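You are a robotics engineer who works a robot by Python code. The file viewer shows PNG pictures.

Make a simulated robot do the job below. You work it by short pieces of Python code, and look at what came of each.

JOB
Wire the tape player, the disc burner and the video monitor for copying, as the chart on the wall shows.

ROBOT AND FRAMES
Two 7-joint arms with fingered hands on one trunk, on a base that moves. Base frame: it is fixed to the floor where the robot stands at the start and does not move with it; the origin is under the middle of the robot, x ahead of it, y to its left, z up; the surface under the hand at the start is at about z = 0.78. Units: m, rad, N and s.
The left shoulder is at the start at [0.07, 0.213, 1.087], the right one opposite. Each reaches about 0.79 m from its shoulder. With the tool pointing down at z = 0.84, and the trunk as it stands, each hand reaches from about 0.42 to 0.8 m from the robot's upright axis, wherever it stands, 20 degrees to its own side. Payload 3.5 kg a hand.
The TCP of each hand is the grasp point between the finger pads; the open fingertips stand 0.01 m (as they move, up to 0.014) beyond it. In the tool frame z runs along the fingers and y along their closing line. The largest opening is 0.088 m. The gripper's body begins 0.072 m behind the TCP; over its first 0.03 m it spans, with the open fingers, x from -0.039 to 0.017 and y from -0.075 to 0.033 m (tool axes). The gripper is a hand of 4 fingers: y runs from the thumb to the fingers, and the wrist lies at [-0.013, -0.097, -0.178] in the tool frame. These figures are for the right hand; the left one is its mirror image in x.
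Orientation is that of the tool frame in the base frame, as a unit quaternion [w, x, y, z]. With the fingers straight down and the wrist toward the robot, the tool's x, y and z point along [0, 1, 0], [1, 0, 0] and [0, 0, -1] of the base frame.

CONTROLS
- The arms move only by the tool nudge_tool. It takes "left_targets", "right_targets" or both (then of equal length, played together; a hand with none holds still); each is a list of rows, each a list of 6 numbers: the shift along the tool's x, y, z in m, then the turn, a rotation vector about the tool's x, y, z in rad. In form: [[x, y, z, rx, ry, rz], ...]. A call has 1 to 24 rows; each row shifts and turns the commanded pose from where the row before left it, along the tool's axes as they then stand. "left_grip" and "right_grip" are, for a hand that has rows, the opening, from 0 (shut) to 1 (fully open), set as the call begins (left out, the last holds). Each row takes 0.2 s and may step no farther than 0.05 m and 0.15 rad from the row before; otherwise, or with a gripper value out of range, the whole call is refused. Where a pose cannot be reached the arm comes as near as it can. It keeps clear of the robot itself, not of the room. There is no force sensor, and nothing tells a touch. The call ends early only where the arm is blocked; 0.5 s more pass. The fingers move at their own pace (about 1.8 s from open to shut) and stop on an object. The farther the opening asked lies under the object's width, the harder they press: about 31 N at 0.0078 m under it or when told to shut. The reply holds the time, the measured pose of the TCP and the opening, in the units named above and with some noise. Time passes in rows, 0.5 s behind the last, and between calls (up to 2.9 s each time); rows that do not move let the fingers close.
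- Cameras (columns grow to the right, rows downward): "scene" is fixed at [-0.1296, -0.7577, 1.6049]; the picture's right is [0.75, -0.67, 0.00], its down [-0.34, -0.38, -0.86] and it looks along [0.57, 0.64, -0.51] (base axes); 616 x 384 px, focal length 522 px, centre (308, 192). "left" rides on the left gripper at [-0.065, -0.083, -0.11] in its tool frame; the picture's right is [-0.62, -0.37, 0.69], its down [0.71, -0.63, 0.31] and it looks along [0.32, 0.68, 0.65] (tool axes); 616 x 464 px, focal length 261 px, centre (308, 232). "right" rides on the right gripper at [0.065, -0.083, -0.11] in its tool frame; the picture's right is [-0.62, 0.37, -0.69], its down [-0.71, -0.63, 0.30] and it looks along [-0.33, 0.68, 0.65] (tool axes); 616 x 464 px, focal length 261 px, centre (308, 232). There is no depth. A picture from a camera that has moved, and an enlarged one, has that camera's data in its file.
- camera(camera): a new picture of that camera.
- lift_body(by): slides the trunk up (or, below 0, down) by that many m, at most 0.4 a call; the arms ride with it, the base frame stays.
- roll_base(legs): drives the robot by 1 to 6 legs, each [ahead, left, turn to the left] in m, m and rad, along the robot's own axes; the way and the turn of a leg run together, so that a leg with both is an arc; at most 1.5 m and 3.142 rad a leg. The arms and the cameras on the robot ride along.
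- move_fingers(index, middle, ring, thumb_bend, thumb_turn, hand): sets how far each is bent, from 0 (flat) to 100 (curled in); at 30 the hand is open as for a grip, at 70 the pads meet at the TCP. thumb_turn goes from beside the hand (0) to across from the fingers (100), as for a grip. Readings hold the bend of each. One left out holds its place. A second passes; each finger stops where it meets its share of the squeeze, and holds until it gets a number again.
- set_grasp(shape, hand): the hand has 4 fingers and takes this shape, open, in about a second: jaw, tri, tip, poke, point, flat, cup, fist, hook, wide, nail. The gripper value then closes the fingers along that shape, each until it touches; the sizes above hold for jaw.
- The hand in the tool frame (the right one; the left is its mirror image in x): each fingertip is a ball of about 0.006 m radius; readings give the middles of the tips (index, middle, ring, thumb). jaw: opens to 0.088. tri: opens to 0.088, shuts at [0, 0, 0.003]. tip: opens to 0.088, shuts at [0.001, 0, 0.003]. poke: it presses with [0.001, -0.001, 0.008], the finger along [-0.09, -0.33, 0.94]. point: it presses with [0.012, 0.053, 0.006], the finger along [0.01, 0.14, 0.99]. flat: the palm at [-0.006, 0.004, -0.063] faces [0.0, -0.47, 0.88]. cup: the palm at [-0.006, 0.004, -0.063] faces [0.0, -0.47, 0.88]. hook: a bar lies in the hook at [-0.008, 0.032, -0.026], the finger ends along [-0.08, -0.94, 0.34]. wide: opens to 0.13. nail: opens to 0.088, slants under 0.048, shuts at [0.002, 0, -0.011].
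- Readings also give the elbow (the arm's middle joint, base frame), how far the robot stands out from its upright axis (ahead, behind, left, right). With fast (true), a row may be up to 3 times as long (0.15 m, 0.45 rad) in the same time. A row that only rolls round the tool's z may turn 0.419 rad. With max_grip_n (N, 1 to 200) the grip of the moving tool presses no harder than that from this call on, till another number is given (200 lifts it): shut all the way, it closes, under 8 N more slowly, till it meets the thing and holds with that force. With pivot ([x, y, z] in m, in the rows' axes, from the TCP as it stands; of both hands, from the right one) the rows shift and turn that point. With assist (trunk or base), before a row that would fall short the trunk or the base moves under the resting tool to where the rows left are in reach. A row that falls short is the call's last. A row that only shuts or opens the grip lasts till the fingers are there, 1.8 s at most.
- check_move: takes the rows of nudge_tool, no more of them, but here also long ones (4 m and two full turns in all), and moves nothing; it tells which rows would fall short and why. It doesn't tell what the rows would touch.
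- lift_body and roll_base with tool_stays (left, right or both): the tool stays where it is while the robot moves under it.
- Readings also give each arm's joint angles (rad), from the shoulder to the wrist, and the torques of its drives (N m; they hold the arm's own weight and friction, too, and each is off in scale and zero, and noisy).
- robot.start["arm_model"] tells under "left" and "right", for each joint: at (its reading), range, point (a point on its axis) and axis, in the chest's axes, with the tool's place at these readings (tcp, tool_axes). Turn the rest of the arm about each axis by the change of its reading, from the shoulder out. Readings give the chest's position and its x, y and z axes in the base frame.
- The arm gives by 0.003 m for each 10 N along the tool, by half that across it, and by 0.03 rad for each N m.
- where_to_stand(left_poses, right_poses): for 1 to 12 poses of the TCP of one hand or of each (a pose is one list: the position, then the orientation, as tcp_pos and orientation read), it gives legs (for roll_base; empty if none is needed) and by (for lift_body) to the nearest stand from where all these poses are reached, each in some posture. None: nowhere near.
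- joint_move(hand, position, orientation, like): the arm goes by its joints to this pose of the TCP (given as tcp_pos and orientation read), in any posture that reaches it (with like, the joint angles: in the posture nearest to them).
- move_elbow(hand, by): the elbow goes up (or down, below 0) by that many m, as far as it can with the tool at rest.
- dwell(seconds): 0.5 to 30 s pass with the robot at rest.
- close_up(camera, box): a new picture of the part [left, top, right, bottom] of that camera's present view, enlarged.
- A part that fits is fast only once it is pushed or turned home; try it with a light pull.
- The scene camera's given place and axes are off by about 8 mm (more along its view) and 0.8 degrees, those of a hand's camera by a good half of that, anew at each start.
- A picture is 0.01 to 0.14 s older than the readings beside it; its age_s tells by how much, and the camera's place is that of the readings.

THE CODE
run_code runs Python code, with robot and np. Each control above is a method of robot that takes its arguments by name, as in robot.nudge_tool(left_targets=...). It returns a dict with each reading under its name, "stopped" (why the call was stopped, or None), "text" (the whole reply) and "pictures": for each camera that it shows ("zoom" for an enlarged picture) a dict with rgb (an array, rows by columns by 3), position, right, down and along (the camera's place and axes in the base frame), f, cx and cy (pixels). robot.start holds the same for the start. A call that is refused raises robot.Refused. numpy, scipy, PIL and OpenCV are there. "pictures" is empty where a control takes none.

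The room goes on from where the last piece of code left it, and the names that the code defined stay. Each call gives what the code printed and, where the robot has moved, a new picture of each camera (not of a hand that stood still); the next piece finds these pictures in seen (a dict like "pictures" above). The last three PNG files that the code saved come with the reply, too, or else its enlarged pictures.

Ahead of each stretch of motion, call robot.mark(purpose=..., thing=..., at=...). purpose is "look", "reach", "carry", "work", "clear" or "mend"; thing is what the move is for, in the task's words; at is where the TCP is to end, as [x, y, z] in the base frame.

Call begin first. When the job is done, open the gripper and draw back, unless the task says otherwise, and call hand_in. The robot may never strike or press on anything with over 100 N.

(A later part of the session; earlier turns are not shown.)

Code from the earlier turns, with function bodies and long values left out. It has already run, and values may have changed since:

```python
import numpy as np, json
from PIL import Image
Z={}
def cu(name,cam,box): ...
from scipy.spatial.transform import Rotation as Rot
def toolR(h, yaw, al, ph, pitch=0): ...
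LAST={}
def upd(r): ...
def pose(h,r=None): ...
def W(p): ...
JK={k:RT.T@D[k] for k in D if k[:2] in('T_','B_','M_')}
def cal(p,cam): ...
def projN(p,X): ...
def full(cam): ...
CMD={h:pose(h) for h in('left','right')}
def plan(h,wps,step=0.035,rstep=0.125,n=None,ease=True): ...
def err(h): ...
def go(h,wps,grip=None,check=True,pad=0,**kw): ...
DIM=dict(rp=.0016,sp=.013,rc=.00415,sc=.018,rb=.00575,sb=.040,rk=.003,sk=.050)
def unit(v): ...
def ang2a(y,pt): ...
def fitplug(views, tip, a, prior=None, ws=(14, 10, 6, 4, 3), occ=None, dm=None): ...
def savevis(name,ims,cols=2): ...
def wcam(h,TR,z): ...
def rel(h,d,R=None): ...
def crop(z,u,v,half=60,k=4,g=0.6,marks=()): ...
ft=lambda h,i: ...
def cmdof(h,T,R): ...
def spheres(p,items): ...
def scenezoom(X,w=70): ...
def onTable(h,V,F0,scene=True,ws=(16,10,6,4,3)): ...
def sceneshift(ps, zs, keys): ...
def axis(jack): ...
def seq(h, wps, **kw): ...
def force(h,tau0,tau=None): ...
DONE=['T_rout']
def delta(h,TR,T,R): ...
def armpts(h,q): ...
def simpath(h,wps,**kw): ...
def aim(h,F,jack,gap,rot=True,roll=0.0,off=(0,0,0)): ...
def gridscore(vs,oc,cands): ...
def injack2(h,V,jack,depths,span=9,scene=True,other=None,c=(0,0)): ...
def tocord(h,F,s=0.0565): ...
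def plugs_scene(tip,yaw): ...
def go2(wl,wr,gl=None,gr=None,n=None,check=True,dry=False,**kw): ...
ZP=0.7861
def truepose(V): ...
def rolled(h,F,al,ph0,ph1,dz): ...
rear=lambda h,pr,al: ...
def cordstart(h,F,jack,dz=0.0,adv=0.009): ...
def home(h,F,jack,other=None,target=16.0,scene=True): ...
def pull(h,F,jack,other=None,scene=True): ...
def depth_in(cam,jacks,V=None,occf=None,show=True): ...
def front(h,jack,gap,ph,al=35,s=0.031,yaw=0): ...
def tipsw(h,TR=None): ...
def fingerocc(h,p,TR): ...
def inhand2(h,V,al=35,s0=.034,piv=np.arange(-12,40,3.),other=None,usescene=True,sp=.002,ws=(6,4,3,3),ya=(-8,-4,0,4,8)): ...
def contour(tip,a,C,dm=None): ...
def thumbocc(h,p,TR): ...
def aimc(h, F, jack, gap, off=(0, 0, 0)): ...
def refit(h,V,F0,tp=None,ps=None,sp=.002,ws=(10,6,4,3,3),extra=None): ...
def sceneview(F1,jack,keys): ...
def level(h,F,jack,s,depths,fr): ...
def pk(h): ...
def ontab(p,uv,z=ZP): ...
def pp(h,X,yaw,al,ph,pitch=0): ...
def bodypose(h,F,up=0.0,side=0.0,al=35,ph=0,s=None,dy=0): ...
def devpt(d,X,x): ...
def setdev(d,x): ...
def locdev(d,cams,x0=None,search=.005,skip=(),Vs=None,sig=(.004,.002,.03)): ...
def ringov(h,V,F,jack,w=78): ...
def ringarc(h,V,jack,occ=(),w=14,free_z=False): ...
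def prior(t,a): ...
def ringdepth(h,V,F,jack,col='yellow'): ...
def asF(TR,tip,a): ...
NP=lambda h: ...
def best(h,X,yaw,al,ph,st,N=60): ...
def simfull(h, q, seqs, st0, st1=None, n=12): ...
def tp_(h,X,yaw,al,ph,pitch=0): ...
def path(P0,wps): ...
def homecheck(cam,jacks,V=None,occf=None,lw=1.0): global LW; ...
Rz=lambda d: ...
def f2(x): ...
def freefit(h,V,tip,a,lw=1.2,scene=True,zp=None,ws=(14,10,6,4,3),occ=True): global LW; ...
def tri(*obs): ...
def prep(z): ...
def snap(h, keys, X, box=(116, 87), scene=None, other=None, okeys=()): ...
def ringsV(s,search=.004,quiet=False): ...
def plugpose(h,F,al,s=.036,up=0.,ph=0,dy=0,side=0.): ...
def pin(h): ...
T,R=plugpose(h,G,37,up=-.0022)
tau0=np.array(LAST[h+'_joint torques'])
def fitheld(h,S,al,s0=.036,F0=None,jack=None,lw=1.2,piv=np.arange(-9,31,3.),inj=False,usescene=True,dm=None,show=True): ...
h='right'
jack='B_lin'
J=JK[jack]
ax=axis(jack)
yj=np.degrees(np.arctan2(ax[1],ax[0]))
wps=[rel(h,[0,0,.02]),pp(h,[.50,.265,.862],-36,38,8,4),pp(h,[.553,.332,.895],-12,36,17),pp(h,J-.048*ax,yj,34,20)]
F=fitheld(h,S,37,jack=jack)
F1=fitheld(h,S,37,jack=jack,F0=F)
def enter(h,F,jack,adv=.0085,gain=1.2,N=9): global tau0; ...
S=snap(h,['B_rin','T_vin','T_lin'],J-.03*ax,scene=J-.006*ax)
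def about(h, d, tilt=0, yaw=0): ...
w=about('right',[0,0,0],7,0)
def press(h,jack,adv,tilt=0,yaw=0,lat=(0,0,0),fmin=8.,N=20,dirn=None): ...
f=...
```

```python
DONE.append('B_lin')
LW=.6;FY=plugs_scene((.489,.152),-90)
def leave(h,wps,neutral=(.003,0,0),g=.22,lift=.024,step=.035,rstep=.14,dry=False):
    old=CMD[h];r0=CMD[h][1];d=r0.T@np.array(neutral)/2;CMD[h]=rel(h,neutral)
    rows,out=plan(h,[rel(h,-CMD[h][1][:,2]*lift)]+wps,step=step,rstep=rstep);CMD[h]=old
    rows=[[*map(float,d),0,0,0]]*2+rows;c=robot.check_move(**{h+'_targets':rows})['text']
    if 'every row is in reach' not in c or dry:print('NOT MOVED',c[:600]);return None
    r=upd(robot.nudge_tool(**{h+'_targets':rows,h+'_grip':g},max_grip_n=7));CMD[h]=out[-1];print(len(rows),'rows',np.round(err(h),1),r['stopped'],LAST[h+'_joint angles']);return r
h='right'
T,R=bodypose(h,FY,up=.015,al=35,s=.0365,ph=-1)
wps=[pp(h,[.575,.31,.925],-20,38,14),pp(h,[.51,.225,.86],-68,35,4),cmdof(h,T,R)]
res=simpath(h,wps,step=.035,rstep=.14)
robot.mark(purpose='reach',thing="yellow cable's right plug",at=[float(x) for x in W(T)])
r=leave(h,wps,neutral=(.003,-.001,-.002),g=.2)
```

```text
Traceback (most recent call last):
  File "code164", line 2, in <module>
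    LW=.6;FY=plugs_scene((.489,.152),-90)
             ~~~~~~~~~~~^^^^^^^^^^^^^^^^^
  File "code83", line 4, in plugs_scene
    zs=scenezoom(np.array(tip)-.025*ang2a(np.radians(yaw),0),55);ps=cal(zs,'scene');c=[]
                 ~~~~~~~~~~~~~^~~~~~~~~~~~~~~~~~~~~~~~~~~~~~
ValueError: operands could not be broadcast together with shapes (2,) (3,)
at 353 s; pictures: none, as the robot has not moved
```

```python
LW=.6;FY=plugs_scene((.489,.152,ZP),-90)
def leave(h,wps,neutral=(.003,0,0),g=.22,lift=.024,step=.035,rstep=.14,dry=False):
    old=CMD[h];r0=CMD[h][1];d=r0.T@np.array(neutral)/2;CMD[h]=rel(h,neutral)
    rows,out=plan(h,[rel(h,-CMD[h][1][:,2]*lift)]+wps,step=step,rstep=rstep);CMD[h]=old
    rows=[[*map(float,d),0,0,0]]*2+rows;c=robot.check_move(**{h+'_targets':rows})['text']
    if 'every row is in reach' not in c or dry:print('NOT MOVED',c[:600]);return None
    r=upd(robot.nudge_tool(**{h+'_targets':rows,h+'_grip':g},max_grip_n=7));CMD[h]=out[-1];print(len(rows),'rows',np.round(err(h),1),r['stopped'],LAST[h+'_joint angles']);return r
h='right'
T,R=bodypose(h,FY,up=.015,al=35,s=.0365,ph=-1)
wps=[pp(h,[.575,.31,.925],-20,38,14),pp(h,[.51,.225,.86],-68,35,4),cmdof(h,T,R)]
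res=simpath(h,wps,step=.035,rstep=.14)
robot.mark(purpose='reach',thing="yellow cable's right plug",at=[float(x) for x in W(T)])
r=leave(h,wps,neutral=(.003,-.001,-.002),g=.2)
if r:
    S=snap(h,['T_vin','T_lin','T_rin','M_vin','M_lin','M_rin'],FY['tip']-.03*FY['a'],scene=FY['tip']-.03*FY['a'],other='left',okeys=['T_vin','T_lin','T_rin'])
    V=ringsV(S['own']);Vl=ringsV(S['other']);FY=onTable(h,V,FY,scene=False,ws=(12,8,5,3,3))
    locdev('B',['scene','left','right'],x0=[.018,-.003,0],search=.006,Vs={'left':Vl,'right':V},sig=(.006,.006,.05));print({k:np.round(v,4).tolist() for k,v in JK.items() if k[0]=='B'})
    ims=homecheck('scene',['B_lin','B_vout'],lw=1.2)+homecheck('left',['B_lin'],Vl,lw=1.2);savevis('depth',ims,3)
    savevis('g',[S['own']['z']['rgb'],S['scene']['rgb']])
```

```text
scene plug [0.4893 0.1506 0.7861] -88.4 0.66
max t {'elb': np.float64(0.156), 'j5': np.float64(0.307), 'wr': np.float64(0.299), 'j7': np.float64(0.318), 'cam': np.float64(0.296), 'tcp': np.float64(0.338)} min cam z 0.844 err 0.0 q end [ 1.91 -0.12  0.7   1.67  1.38  0.22  0.17]
every row is in reach
16 rows [[-0.   0.9  2.1]
 [ 1.5 -5.8  4.8]] None [1.96, -0.19, 0.611, 1.698, 1.276, 0.168, 0.215]
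right rings {'M_vin': ([-0.0, -2.5], True)}
left rings {'T_vin': ([-0.3, -0.2], True), 'T_lin': ([-0.3, -0.3], True), 'T_rin': ([-0.2, -0.3], True)}
plug [0.4916 0.1473 0.785 ] yaw -87.8 inl 0.98 pinch->plug mm [ 0.1 -0.5 -6.9] true-cmd [0.  1.2 1.2]
B shift mm [17.9 -1.9] deg -1.04 [('s', 'B_vin', [0.0, -0.0]), ('s', 'B_rin', [-0.0, 0.1]), ('s', 'B_lout', [-0.0, -0.1]), ('s', 'B_rout', [-0.0, -0.1]), ('l', 'B_vin', [-0.1, 0.0]), ('l', 'B_rin', [-0.2, -0.0])]
{'B_vin': [0.643, 0.3841, 0.8938], 'B_lin': [0.6425, 0.3481, 0.8938], 'B_rin': [0.6419, 0.3123, 0.8938], 'B_vout': [0.6451, 0.539, 0.8938], 'B_lout': [0.6446, 0.5031, 0.8938], 'B_rout': [0.6441, 0.4672, 0.8938]}
scene depths {'B_lin': 9.9, 'B_vout': 13.5}
left depths {'B_lin': 10.0}
at 357 s; pictures: scene, right, fit.png, depth.png, g.png
```

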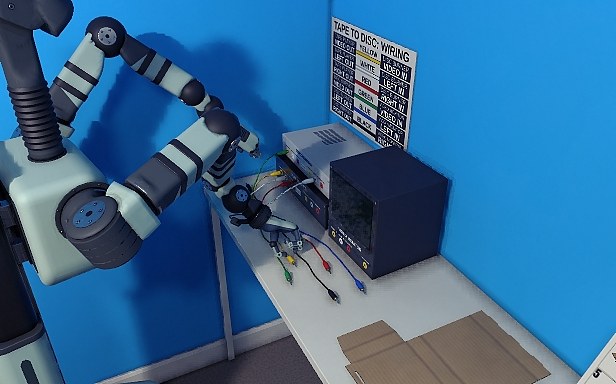

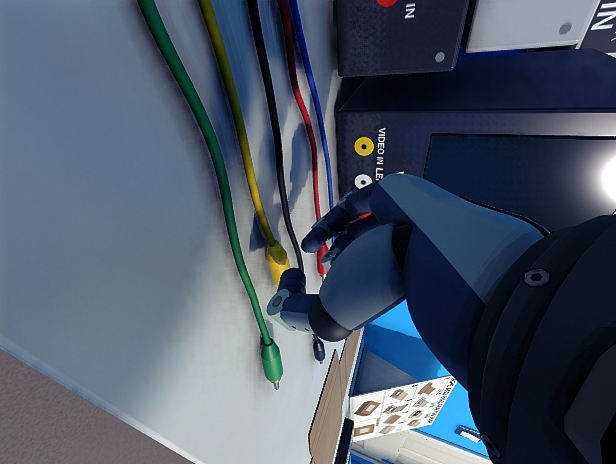

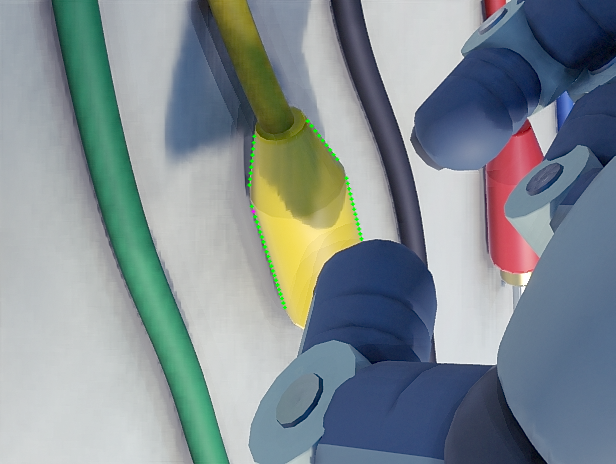

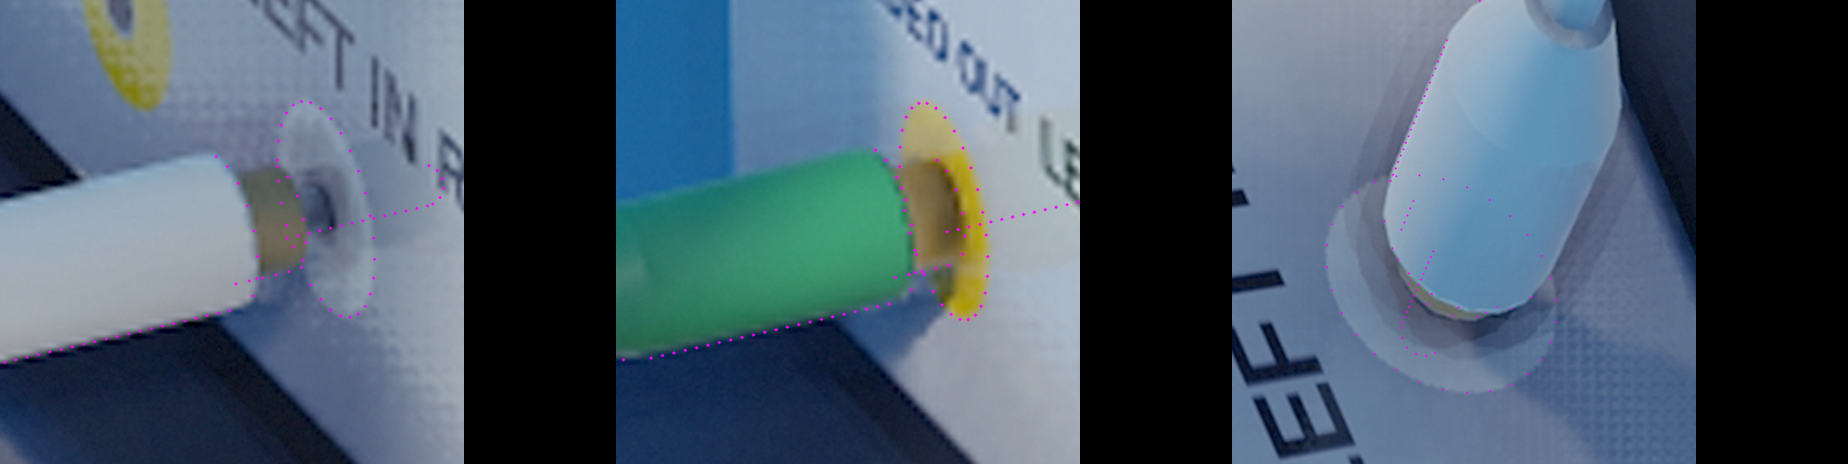

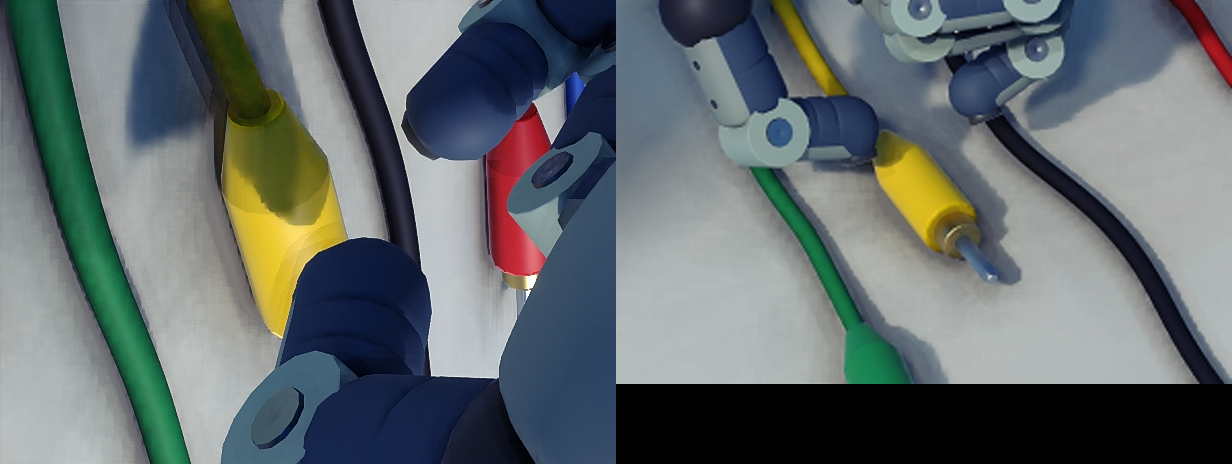

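```python
DR=dict(DIM);[DR.__setitem__(k,DIM[k]-.00005) for k in('rb','rk','rc')]
def fittable(h,S,F0,lw=.6,usescene=True):
    V=ringsV(S['own']);TR=truepose(V);z=S['own']['z'];z['lw']=lw;p=wcam(h,TR,z);vs=[(p,z)];oc=[thumbocc(h,p,TR)];dm=DR if h=='right' else DIM
    if usescene and 'scene' in S:zs=S['scene'];zs['lw']=max(lw,.9);ps=cal(zs,'scene');vs.append((ps,zs));oc.append(fingerocc(h,ps,TR)+thumbocc(h,ps,TR))
    F=fitplug(vs,F0['tip'],F0['a'],ws=(14,9,6,4,3),occ=oc,dm=dm,prior=lambda t,a:[a[2]/.004,(t[2]-ZP)/.0002]);F['TR']=TR;savevis('fit',F['vis'])
    print('plug',F['tip'],'yaw',round(np.degrees(np.arctan2(F['a'][1],F['a'][0])),1),'inl',round(F['inl'],2),'true-cmd',np.round((TR[0]-CMD[h][0])*1000,1));return F
def take(h,F,al,s=.0365,ph=0,dy=0,up=-.004,side=0.):
    global tau0
    T,R=bodypose(h,F,al=al,s=s,up=up,ph=ph,dy=dy,side=side);print('descend',np.round((T-F['TR'][0])*1000,1));tau0=np.array(LAST[h+'_joint torques'])
    go(h,[delta(h,F['TR'],T,R)],n=3,check=False);print(tipsw(h),force(h,tau0)[0]);box=[240,215,356,302] if h=='right' else [260,215,376,302]
    cu('a',h,box);Z['c']=scenezoom(F['tip']-.03*F['a'],40)
    seq(h,[rel(h,[0,0,-.0005])]*5,**{h+'_grip':0.0},max_grip_n=5);print(tipsw(h),force(h,tau0)[0],LAST[h+'_finger_gap'])
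    cu('b',h,box);Z['d']=scenezoom(F['tip']-.03*F['a'],40);savevis('g',[(255*(Z[k]['rgb']/255.)**.7).astype('u1') for k in'abcd'])
h='right';FY=fittable(h,S,dict(tip=np.array([.4895,.150,ZP]),a=ang2a(np.radians(-88.2),0)))
assert np.linalg.norm(FY['tip']-[.4895,.150,ZP])<.0025
take(h,FY,35,ph=-1)
```

```text
right rings {'M_vin': ([-0.0, -2.5], True)}
plug [0.4891 0.1497 0.7866] yaw -87.9 inl 0.8 true-cmd [0.  1.2 1.2]
descend [ -1.4  -2.1 -19.7]
3 rows; off mm [0.3 2.5 5.7] mrad [-1.4 -8.4 -2.7] stopped None | []
[[0.503, 0.1884, 0.787], [0.4736, 0.1876, 0.787]] [  0.4013  -1.3204 -10.1092]
5 rows; off mm [-0.2  0.9  6.4] mrad [  1.7 -11.6  -4.6] stopped None tau [7.95, 0.37, 3.75, 0.67, -0.84, -0.83, 0.15] tips [ 0.003   0.0101 -0.0123] [ 0.001  -0.0113 -0.0133]
[[0.4985, 0.1876, 0.7875], [0.4771, 0.186, 0.789]] [-3.6844  0.4589 -9.2984] 0.0116
at 359 s; pictures: scene, right, fit.png, g.png
```

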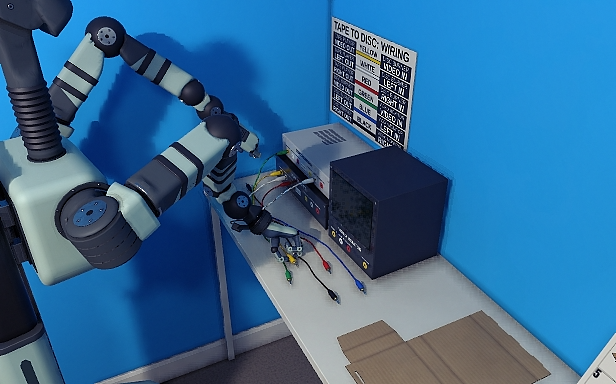

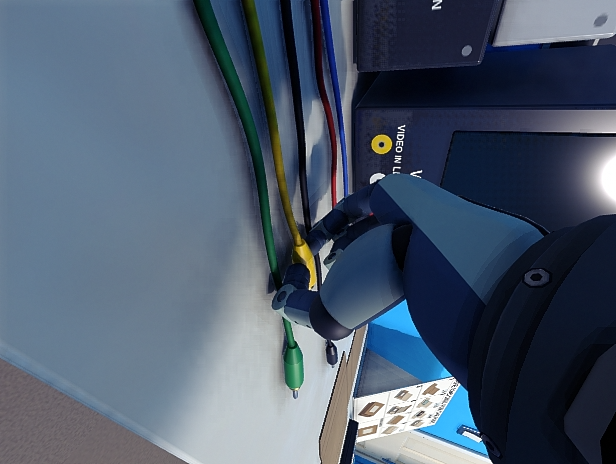

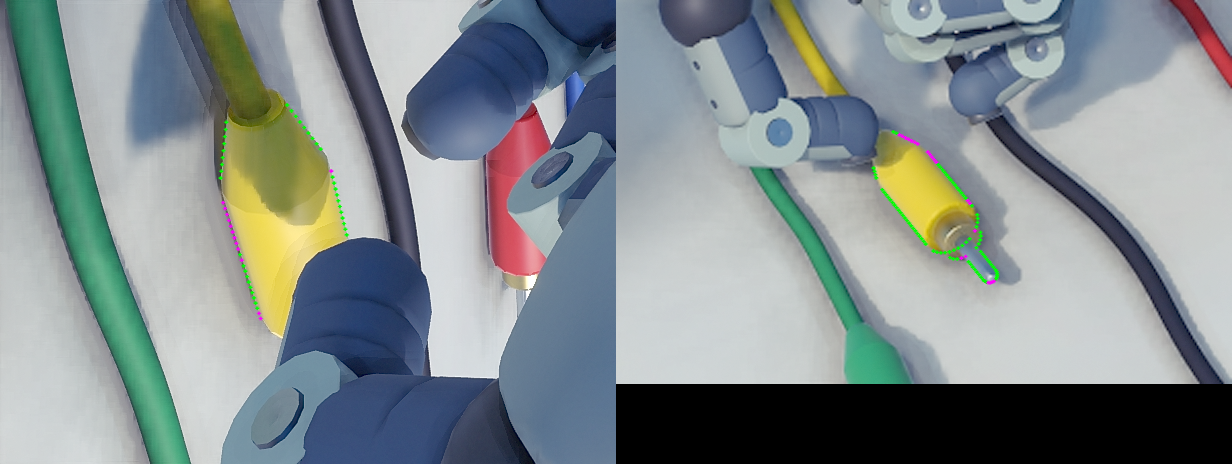

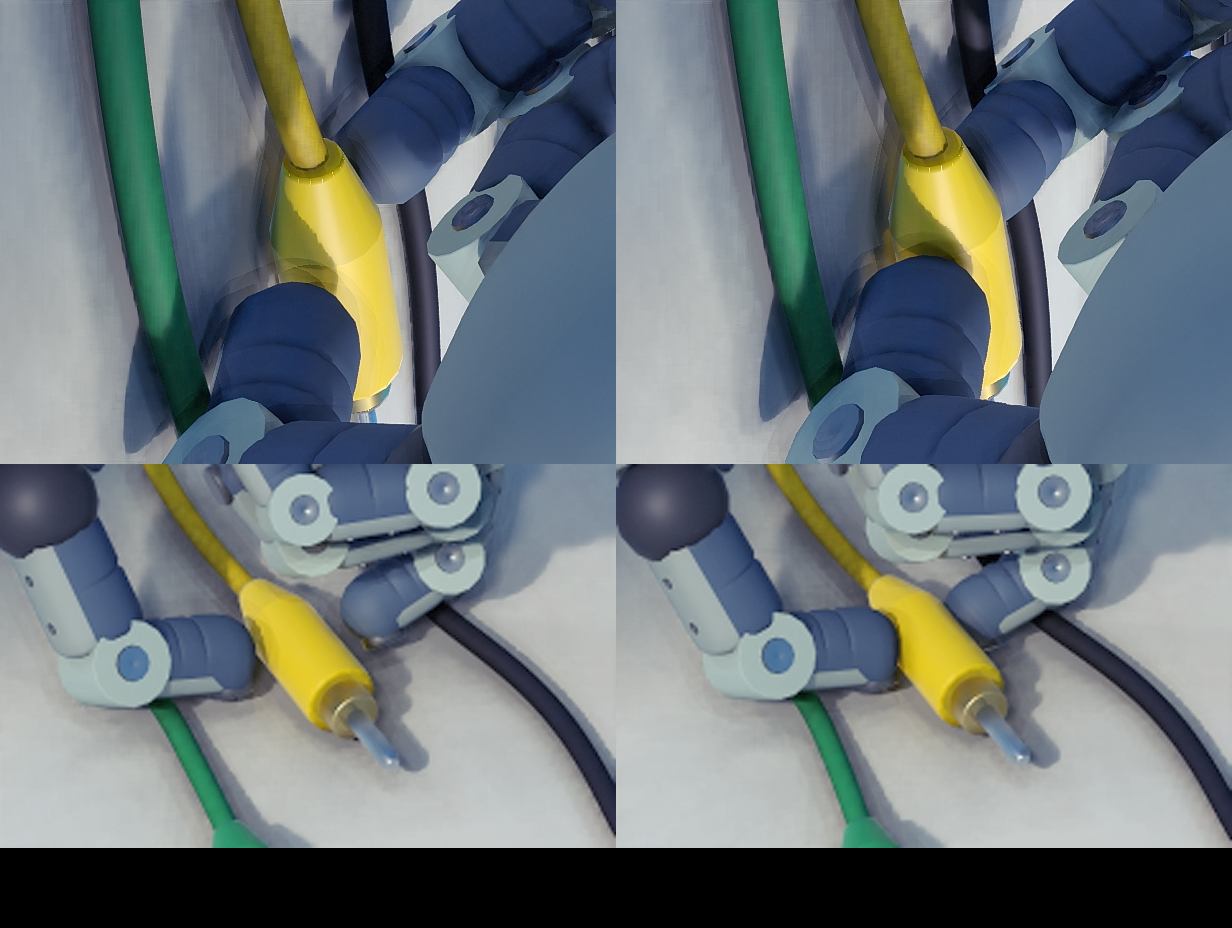

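```python
P=full('left');Image.fromarray((255*(P['rgb']/255.)**.6).astype('u1')).resize((924,696),Image.BICUBIC).save('r.png')
cu('s','scene',[205,140,365,240]);savevis('g',[Z['s']['rgb']])
jack='B_vin';J=JK[jack];ax=axis(jack);yj=np.degrees(np.arctan2(ax[1],ax[0]))
for al,ph in((32,22),(22,22),(32,16)):
    wps=[rel(h,[0,0,.025]),pp(h,[.505,.225,.865],-62,36,6,6),pp(h,[.548,.30,.918],-28,36,15,6),pp(h,[.58,.365,.918],-6,34,ph),pp(h,J-.048*ax,yj,al,ph),pp(h,J-.022*ax,yj,al,ph)]
    res=simpath(h,wps,step=.03,rstep=.14);print(len(res))
```

```text
max t {'elb': np.float64(0.184), 'j5': np.float64(0.33), 'wr': np.float64(0.353), 'j7': np.float64(0.369), 'cam': np.float64(0.329), 'tcp': np.float64(0.382)} min cam z 0.842 err 0.0 q end [ 1.92 -0.24  0.52  0.78  0.41 -0.53 -1.65]
every row is in reach
15
max t {'elb': np.float64(0.206), 'j5': np.float64(0.337), 'wr': np.float64(0.356), 'j7': np.float64(0.371), 'cam': np.float64(0.336), 'tcp': np.float64(0.382)} min cam z 0.842 err 0.0 q end [ 1.73 -0.34  0.36  0.34  0.37 -0.93 -1.56]
every row is in reach
15
max t {'elb': np.float64(0.172), 'j5': np.float64(0.307), 'wr': np.float64(0.335), 'j7': np.float64(0.356), 'cam': np.float64(0.321), 'tcp': np.float64(0.383)} min cam z 0.841 err 0.0 q end [ 1.94 -0.15  0.57  0.91  0.33 -0.42 -1.62]
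every row is in reach
15
at 359 s; pictures: scene, r.png, g.png
```

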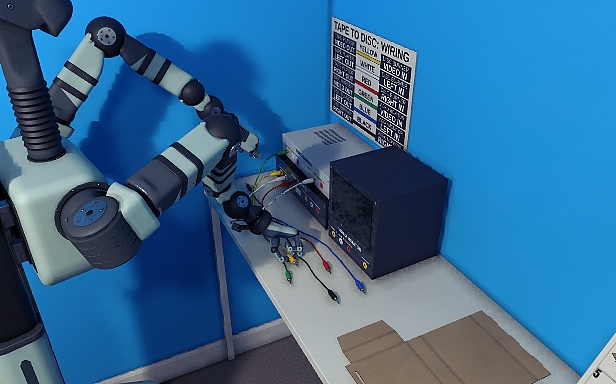

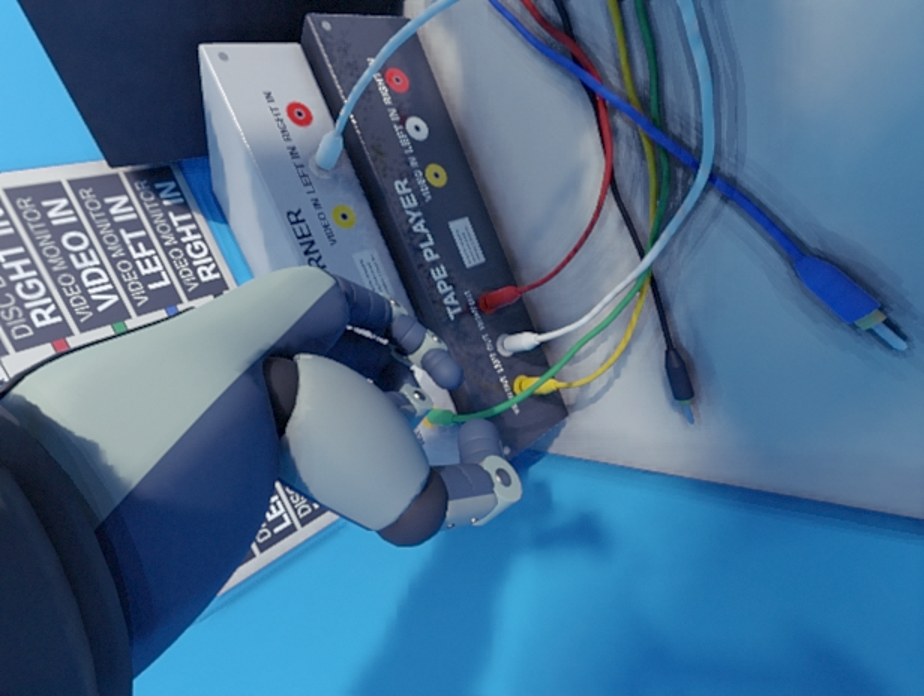

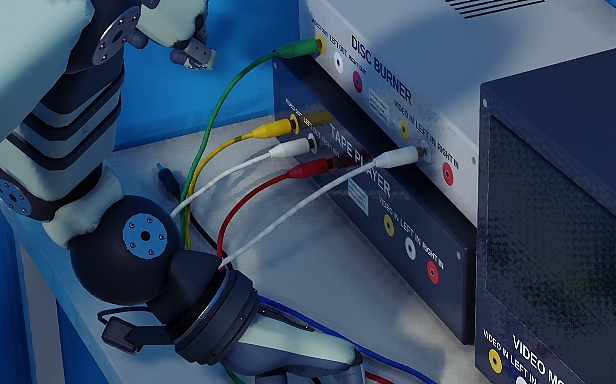

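```python
h='right';al,ph=33,20
wps=[rel(h,[0,0,.028]),pp(h,[.505,.225,.865],-62,36,6,6),pp(h,[.548,.30,.918],-28,36,15,6),pp(h,[.58,.366,.918],-6,34,ph),pp(h,J-.048*ax,yj,al,ph)]
robot.mark(purpose='carry',thing="yellow cable's right plug to the disc burner's VIDEO IN",at=[float(x) for x in W(wps[-1][0])])
r=go(h,wps,step=.03,rstep=.14,max_grip_n=4);assert r is not None
S=snap(h,['B_rin','T_vin','T_lin','T_rin'],J-.044*ax,scene=J-.012*ax)
F=fitheld(h,S,35,s0=.0365,jack=jack,lw=.6,dm=DR);print(ft(h,0),ft(h,3),LAST[h+'_joint angles'])
```

```text
14 rows; off mm [-1.6  1.7  1.4] mrad [ 1.  -3.5  3.3] stopped None | []
right rings {'B_rin': ([-0.3, -1.3], True), 'T_vin': ([-0.2, -1.6], True), 'T_lin': ([-0.4, -1.6], True), 'T_rin': ([-0.5, -1.6], True)}
own  jack-tip [10.6 -4.5  0.1] yaw,pitch [2.2 3.3] alpha 29.3 s 37.5 off [-0.1 -0.7  1.8] inl 1.0 49
scene shift px [0. 0.] 3
both jack-tip [10.9 -3.6 -0.9] yaw,pitch [1.4 4. ] alpha 28.9 s 37.3 off [-0.1 -0.4  1.3] inl 0.88 80
[ 0.0029  0.0087 -0.0096] [ 0.0026 -0.0107 -0.0114] [2.044, -0.182, 0.574, 1.073, 0.384, -0.354, -1.578]
at 363 s; pictures: scene, right, fit.png
```

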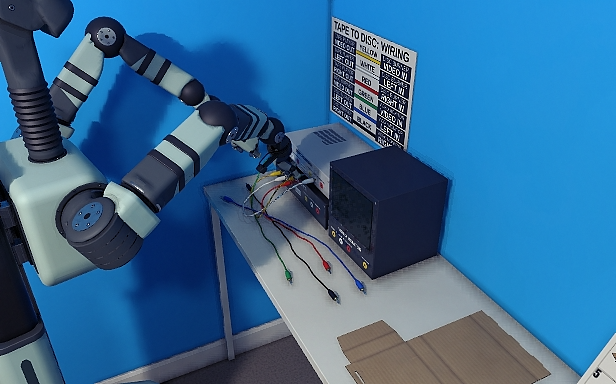

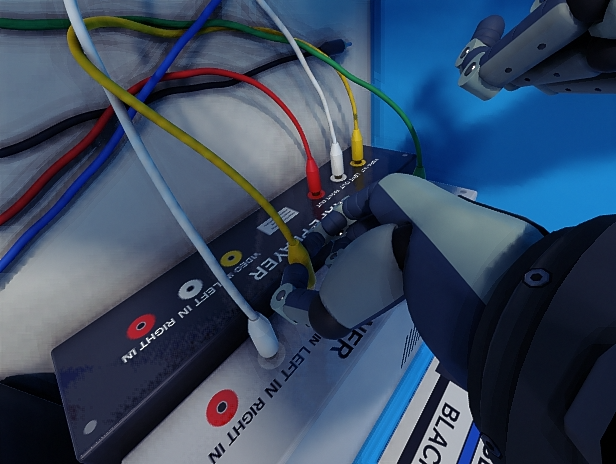

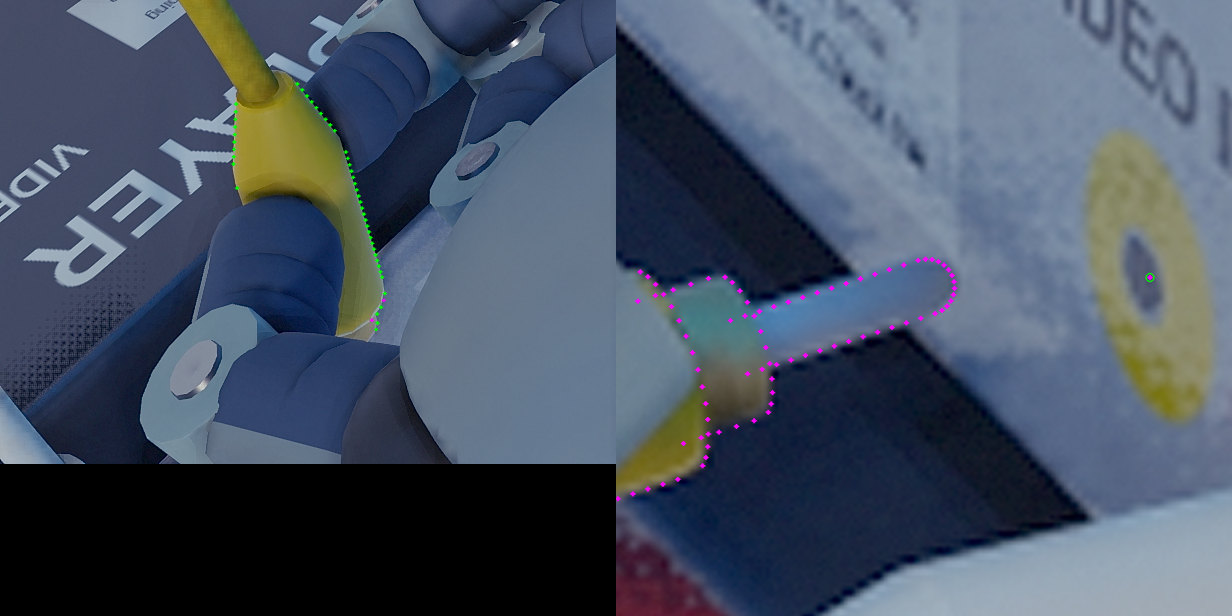

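```python
w=aim(h,F,jack,0.003);print(w[0]-CMD[h][0])
robot.mark(purpose='work',thing="yellow cable's right plug into the disc burner's VIDEO IN",at=[float(x) for x in W(w[0]+[.015,0,0])])
go(h,[w],n=3,check=False)
keys=['B_rin','T_vin','T_lin']
S=snap(h,keys,J-.035*ax,scene=J-.006*ax)
F1=fitheld(h,S,35,jack=jack,F0=F,lw=.6,dm=DR)
e=J-F1['tip']
if F1['inl']>.75 and np.linalg.norm(F1['tip']-F1['own']['tip'])<.002 and np.linalg.norm(e[1:])<.003 and e[0]>.0005:
    f=enter(h,F1,jack,adv=.0095)
    S=snap(h,keys,J-.03*ax,scene=J-.006*ax)
    F2=fitheld(h,S,35,jack=jack,F0=F1,inj=True,lw=.6,dm=DR)
```

```text
[ 0.0073 -0.0028  0.0012]
3 rows; off mm [-1.5  0.8  1.2] mrad [-2.2 -5.2  6.4] stopped None | []
right rings {'B_rin': ([0.3, -1.1], True), 'T_vin': ([0.8, -2.0], True), 'T_lin': ([0.5, -2.0], True)}
own  jack-tip [ 3.6  0.4 -0. ] yaw,pitch [ 1.6 -0.1] alpha 28.5 s 37.2 off [ 0.  -0.5  1.7] inl 0.96 50
scene shift px [ 0.  -0.1] 2
both jack-tip [ 3.4  0.8 -0.6] yaw,pitch [0.8 0.9] alpha 27.8 s 37.4 off [-0.  -0.6  1.7] inl 0.81 80
5 rows; off mm [-3.6  2.9  0.2] mrad [-2.8 -2.5  8.1] stopped None tau [17.37, 2.91, 1.72, -6.1, -0.18, 0.85, -0.06] tips [ 0.0029  0.0087 -0.0096] [ 0.0031 -0.0108 -0.0128]
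force [ 2.5934 -0.0147  2.0921] 0.0078
right rings {'B_rin': ([-0.0, -0.2], True), 'T_vin': ([-0.0, -0.4], True), 'T_lin': ([-0.1, -0.4], True)}
own  jack-tip [-2.5 -0.4  0. ] yaw,pitch [2.6 1.5] alpha 26.6 s 32.5 off [-0.1  1.1  1.6] inl 0.98 56
scene shift px [ 0. -0.] 2
both jack-tip [-3.7 -1.2  0.8] yaw,pitch [2.4 2.6] alpha 25.7 s 33.7 off [-0.1  0.2  3. ] inl 0.82 56
at 366 s; pictures: scene, right, fit.png
```

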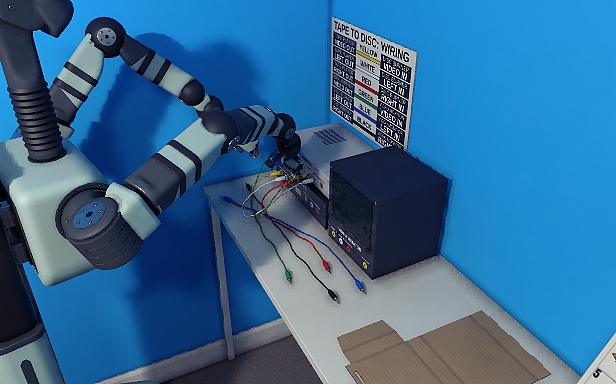

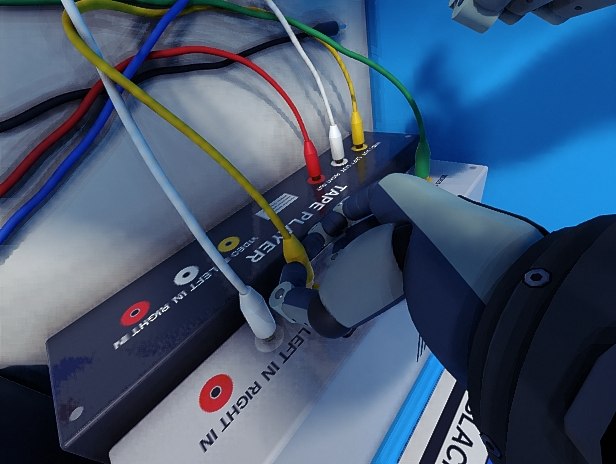

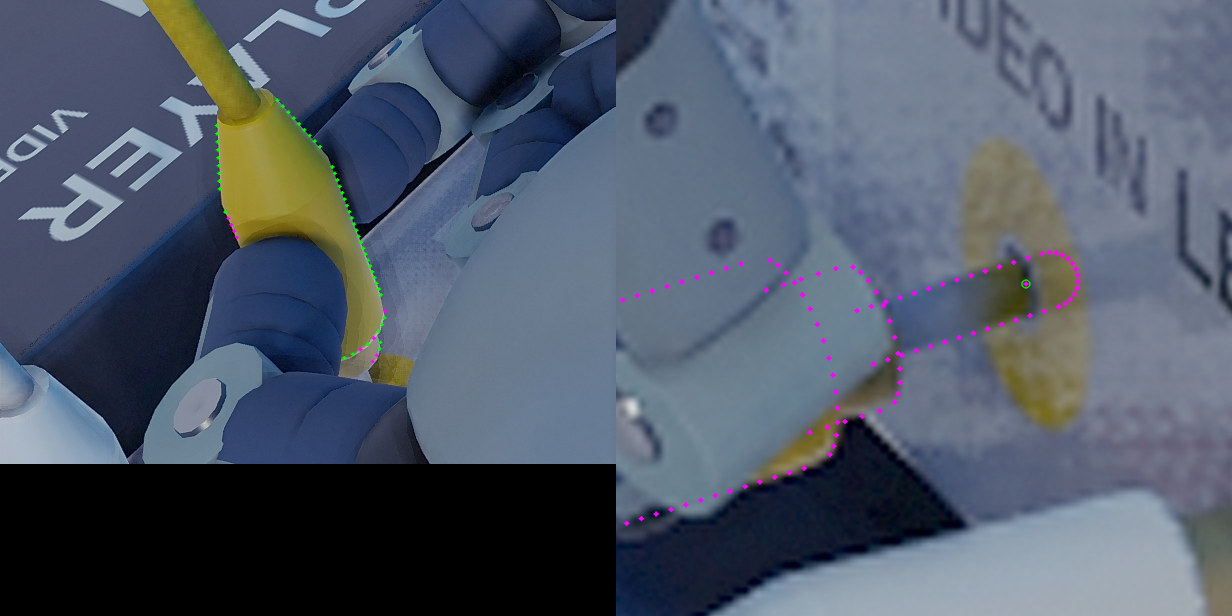

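```python
def backtocord(h,F,jack,tilt=0,pitch=3.5,g=.19):
    ax=axis(jack);yj=np.arctan2(ax[1],ax[0]);a=ang2a(yj,np.radians(pitch));X=JK[jack]+F['depth']*a-.0565*a
    T,R=F['TR'];d=X-(T+R@pk(h))+[-.001,0,0];print('back',np.round(d*1000,1))
    seq(h,[about(h,d*k,tilt*k) for k in(0.03,.1,.45,.85,1)],**{h+'_grip':g},max_grip_n=7)
def fitjack(h,S,jack,depths,lw=.6,span=7.5,c=(0,3),dm=None,usescene=True):
    V=ringsV(S['own']);TR=truepose(V);J=JK[jack];ax=axis(jack);z=S['own']['z'];z['lw']=lw;p=wcam(h,TR,z)
    hid=lambda p:[spheres(p,[(J+.0008*ax,.0024),(J+.014*ax,.0024)])]
    vs=[(p,z)];oc=[thumbocc(h,p,TR)+hid(p)]
    if usescene and 'scene' in S:
        zs=S['scene'];zs['lw']=1.1;ps=sceneshift(cal(zs,'scene'),zs,[k for k in JK if k not in DONE and k!=jack and k[0]==jack[0]]);vs.append((ps,zs));oc.append(fingerocc(h,ps,TR)+hid(ps)+thumbocc(h,ps,TR))
    if 'other' in S:
        o=S['other']['cam'];TO=truepose(ringsV(S['other']));zo=S['other']['z'];zo['lw']=lw;po=wcam(o,TO,zo);vs.append((po,zo));oc.append(fingerocc(h,po,TR)+hid(po))
    y0=np.degrees(np.arctan2(ax[1],ax[0]))
    cands=[(J+d/1000*a,a) for d in depths for y in np.arange(-span,span+.1,1.5) for pt in np.arange(-span,span+.1,1.5) for a in[ang2a(np.radians(y0+y+c[0]),np.radians(pt+c[1]))]]
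    tip,a=cands[int(gridscore(vs,oc,cands).argmax())]
    def prior(t,a):d=J-t;return (d-(d@a)*a)/.0004
    F=fitplug(vs,tip,a,ws=(6,4,3,3),occ=oc,prior=prior,dm=dm);F.update(TR=TR,tl=TR[1].T@(F['tip']-TR[0]),al=TR[1].T@F['a'],depth=(F['tip']-J)@ax,V=V)
    e=TR[0]+TR[1]@pk(h)-F['tip']
    print('depth mm',round(F['depth']*1000,1),'yaw,pitch',np.round(np.degrees([np.arctan2(F['a'][1],F['a'][0]),np.arcsin(F['a'][2])])-[y0,0],1),'pinch s',round(-e@F['a']*1000,1),'off axis',np.round((e-(e@F['a'])*F['a'])*1000,1),'true-cmd',np.round((TR[0]-CMD[h][0])*1000,1),'inl',round(F['inl'],2),F['n'])
    ims=[F['vis'][0]]
    for pp_,zz in vs[1:]:u,v=projN(pp_,J-0.018*ax);X=contour(F['tip'],F['a'],pp_['position'])[0];ims.append(crop(zz,u,v,116,2,marks=[(*q,.1) for q in projN(pp_,X)[::3]]))
    savevis('fit',ims,3);return F
F2['depth']=.0035
backtocord(h,F2,jack,tilt=6)
S=snap(h,keys,J-.042*ax,scene=J-.015*ax);F3=fitjack(h,S,jack,[2,3,4,5],dm=DR)
```

```text
back [-24.1   0.5  -4.4]
5 rows; off mm [-2.6  0.8  0.6] mrad [-1.7  0.2 -4. ] stopped None tau [15.57, 2.54, 3.04, -4.04, -0.18, 0.41, 0.1] tips [ 0.0022  0.0154 -0.0097] [ 0.0012 -0.0148 -0.012 ]
right rings {'B_rin': ([0.7, -1.3], True), 'T_vin': ([0.9, -1.7], True), 'T_lin': ([0.7, -1.7], True)}
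scene shift px [0.1 0.3] 2
depth mm 3.5 yaw,pitch [3.  4.8] pinch s 56.2 off axis [-0.2  1.1  1.9] true-cmd [-1.9  0.3  1. ] inl 0.94 86
at 367 s; pictures: scene, right, fit.png
```

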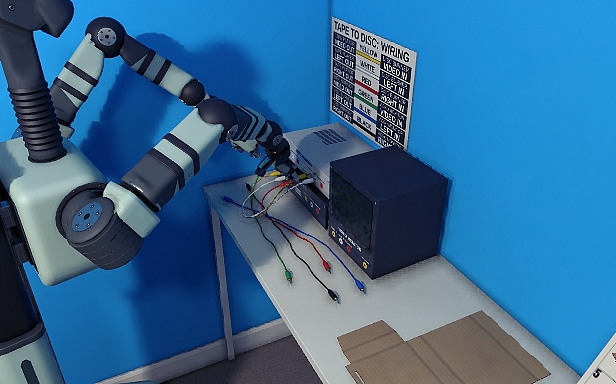

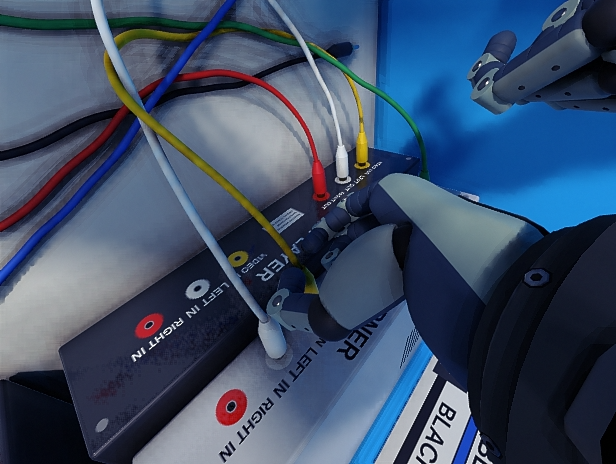

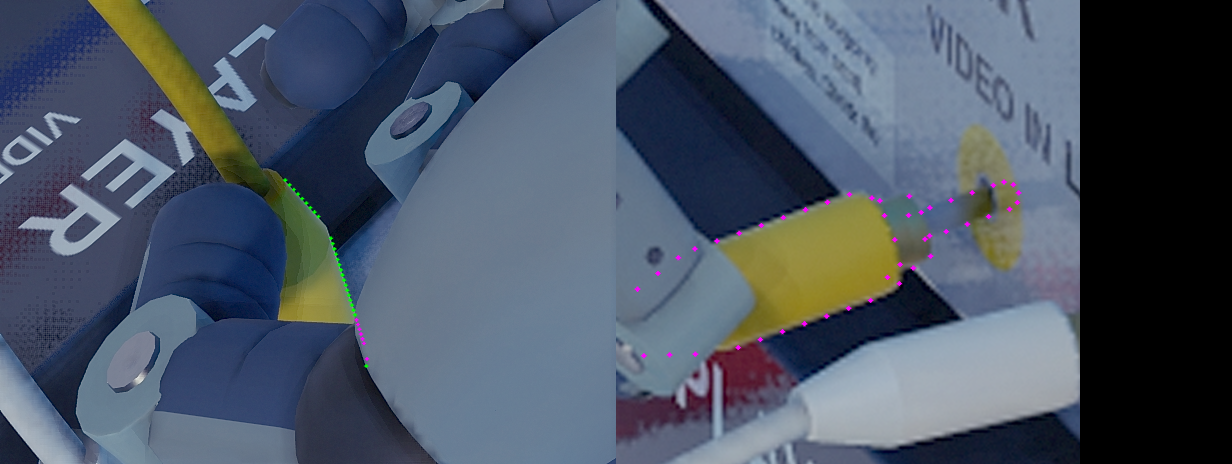

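```python
tau0=np.array(LAST[h+'_joint torques'])
cordstart(h,F3,jack,dz=-.0004,adv=.008);print(LAST[h+'_finger_gap'])
S=snap(h,keys,J-.036*ax,scene=J-.012*ax);F4=fitjack(h,S,jack,[4,5,6,7,8,9,10],span=6,c=(0,0),dm=DR)
```

```text
5 rows; off mm [-2.3  0.4  1.5] mrad [-1.7  0.2 -4. ] stopped None tau [15.08, 1.85, 2.82, -4.99, -0.12, 0.38, 0.06] tips [ 0.003   0.0038 -0.0098] [ 0.0017 -0.0093 -0.0105]
lat [0.     0.0027 0.0048]
4 rows; off mm [-5.4  1.1  1.4] mrad [-1.4  1.9  2.3] stopped None tau [16.24, 3.26, 0.94, -6.78, 0.2, 1.44, -0.1] tips [ 0.003   0.0038 -0.0098] [ 0.0021 -0.0075 -0.0105]
force [ 6.6888  0.1973 -0.3822]
0.0001
right rings {'B_rin': ([-0.6, -1.8], True), 'T_vin': ([-0.5, -2.1], True), 'T_lin': ([-0.7, -2.1], True)}
scene shift px [0.1 0.2] 2
depth mm 7.7 yaw,pitch [-1.3  0.1] pinch s 54.8 off axis [-0.  -0.3  0.2] true-cmd [-4.2  1.2  1.4] inl 0.87 78
at 370 s; pictures: scene, right, fit.png
```

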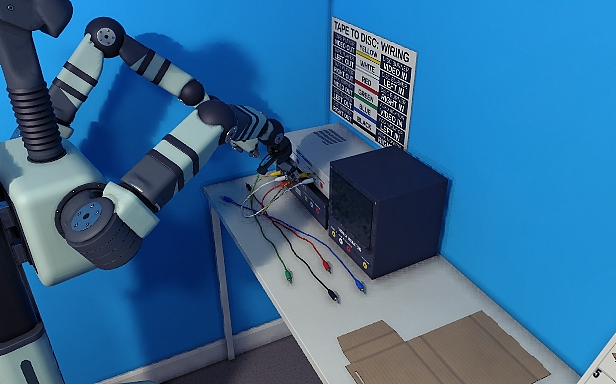

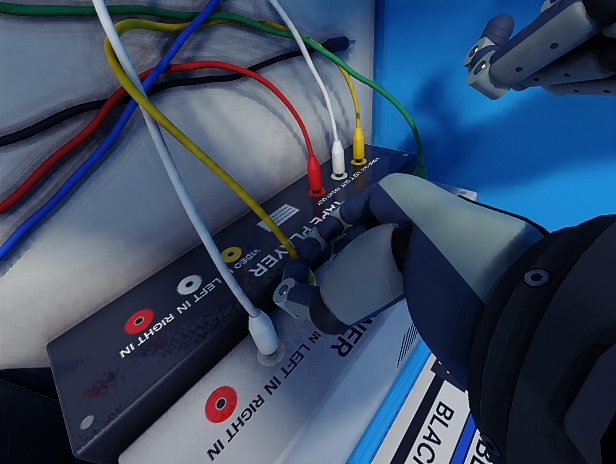

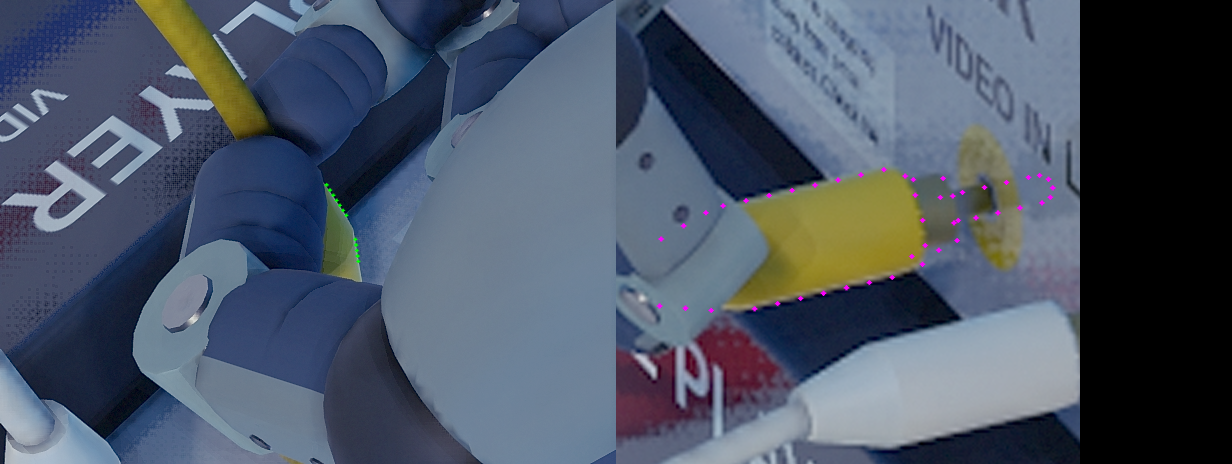

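```python
def drive(h,F,jack,extra=0.,target=16.):
    ax=axis(jack);X=F['tip']-0.055*F['a'];e=JK[jack]-X;lat=0.85*(e-(e@ax)*ax);f0=force(h,tau0)[0]@ax
    adv=(0.0135-F['depth'])+max(target-f0,0)*0.00062+extra;print('lat',lat,'adv',round(adv,4))
    seq(h,[rel(h,lat*k+ax*d*adv) for k,d in((.7,.12),(1,.36),(1,.6),(1,.82),(1,1))]);f=force(h,tau0)[0];print('force',f);return f@ax
def scenedepth(h,jack,lw=1.):
    TR=pose(h);ims=homecheck('scene',[jack],occf=lambda p:fingerocc(h,p,TR)+thumbocc(h,p,TR),lw=lw);return ims
f=drive(h,F4,jack,extra=.002)
cu('a',h,[240,215,356,302])
locdev('B',['scene'],search=.004,skip=[jack],sig=(.003,.001,.02))
ims=scenedepth(h,jack);savevis('depth',ims+[Z['a']['rgb']])
```

```text
lat [-0.     -0.001   0.0003] adv 0.0136
5 rows; off mm [-9.5  2.3  0.6] mrad [1.3 1.3 7.6] stopped None tau [18.65, 5.44, -0.01, -9.74, 0.22, 3.35, -0.29] tips [ 0.0037  0.0041 -0.0104] [ 0.0034 -0.0087 -0.0125]
force [16.3623  2.3694  0.0768]
B shift mm [18.1 -1.6] deg -1.04 [('s', 'B_rin', [-0.0, -0.1]), ('s', 'B_rout', [0.0, 0.1])]
scene depths {'B_vin': 13.1}
at 372 s; pictures: scene, right, depth.png
```

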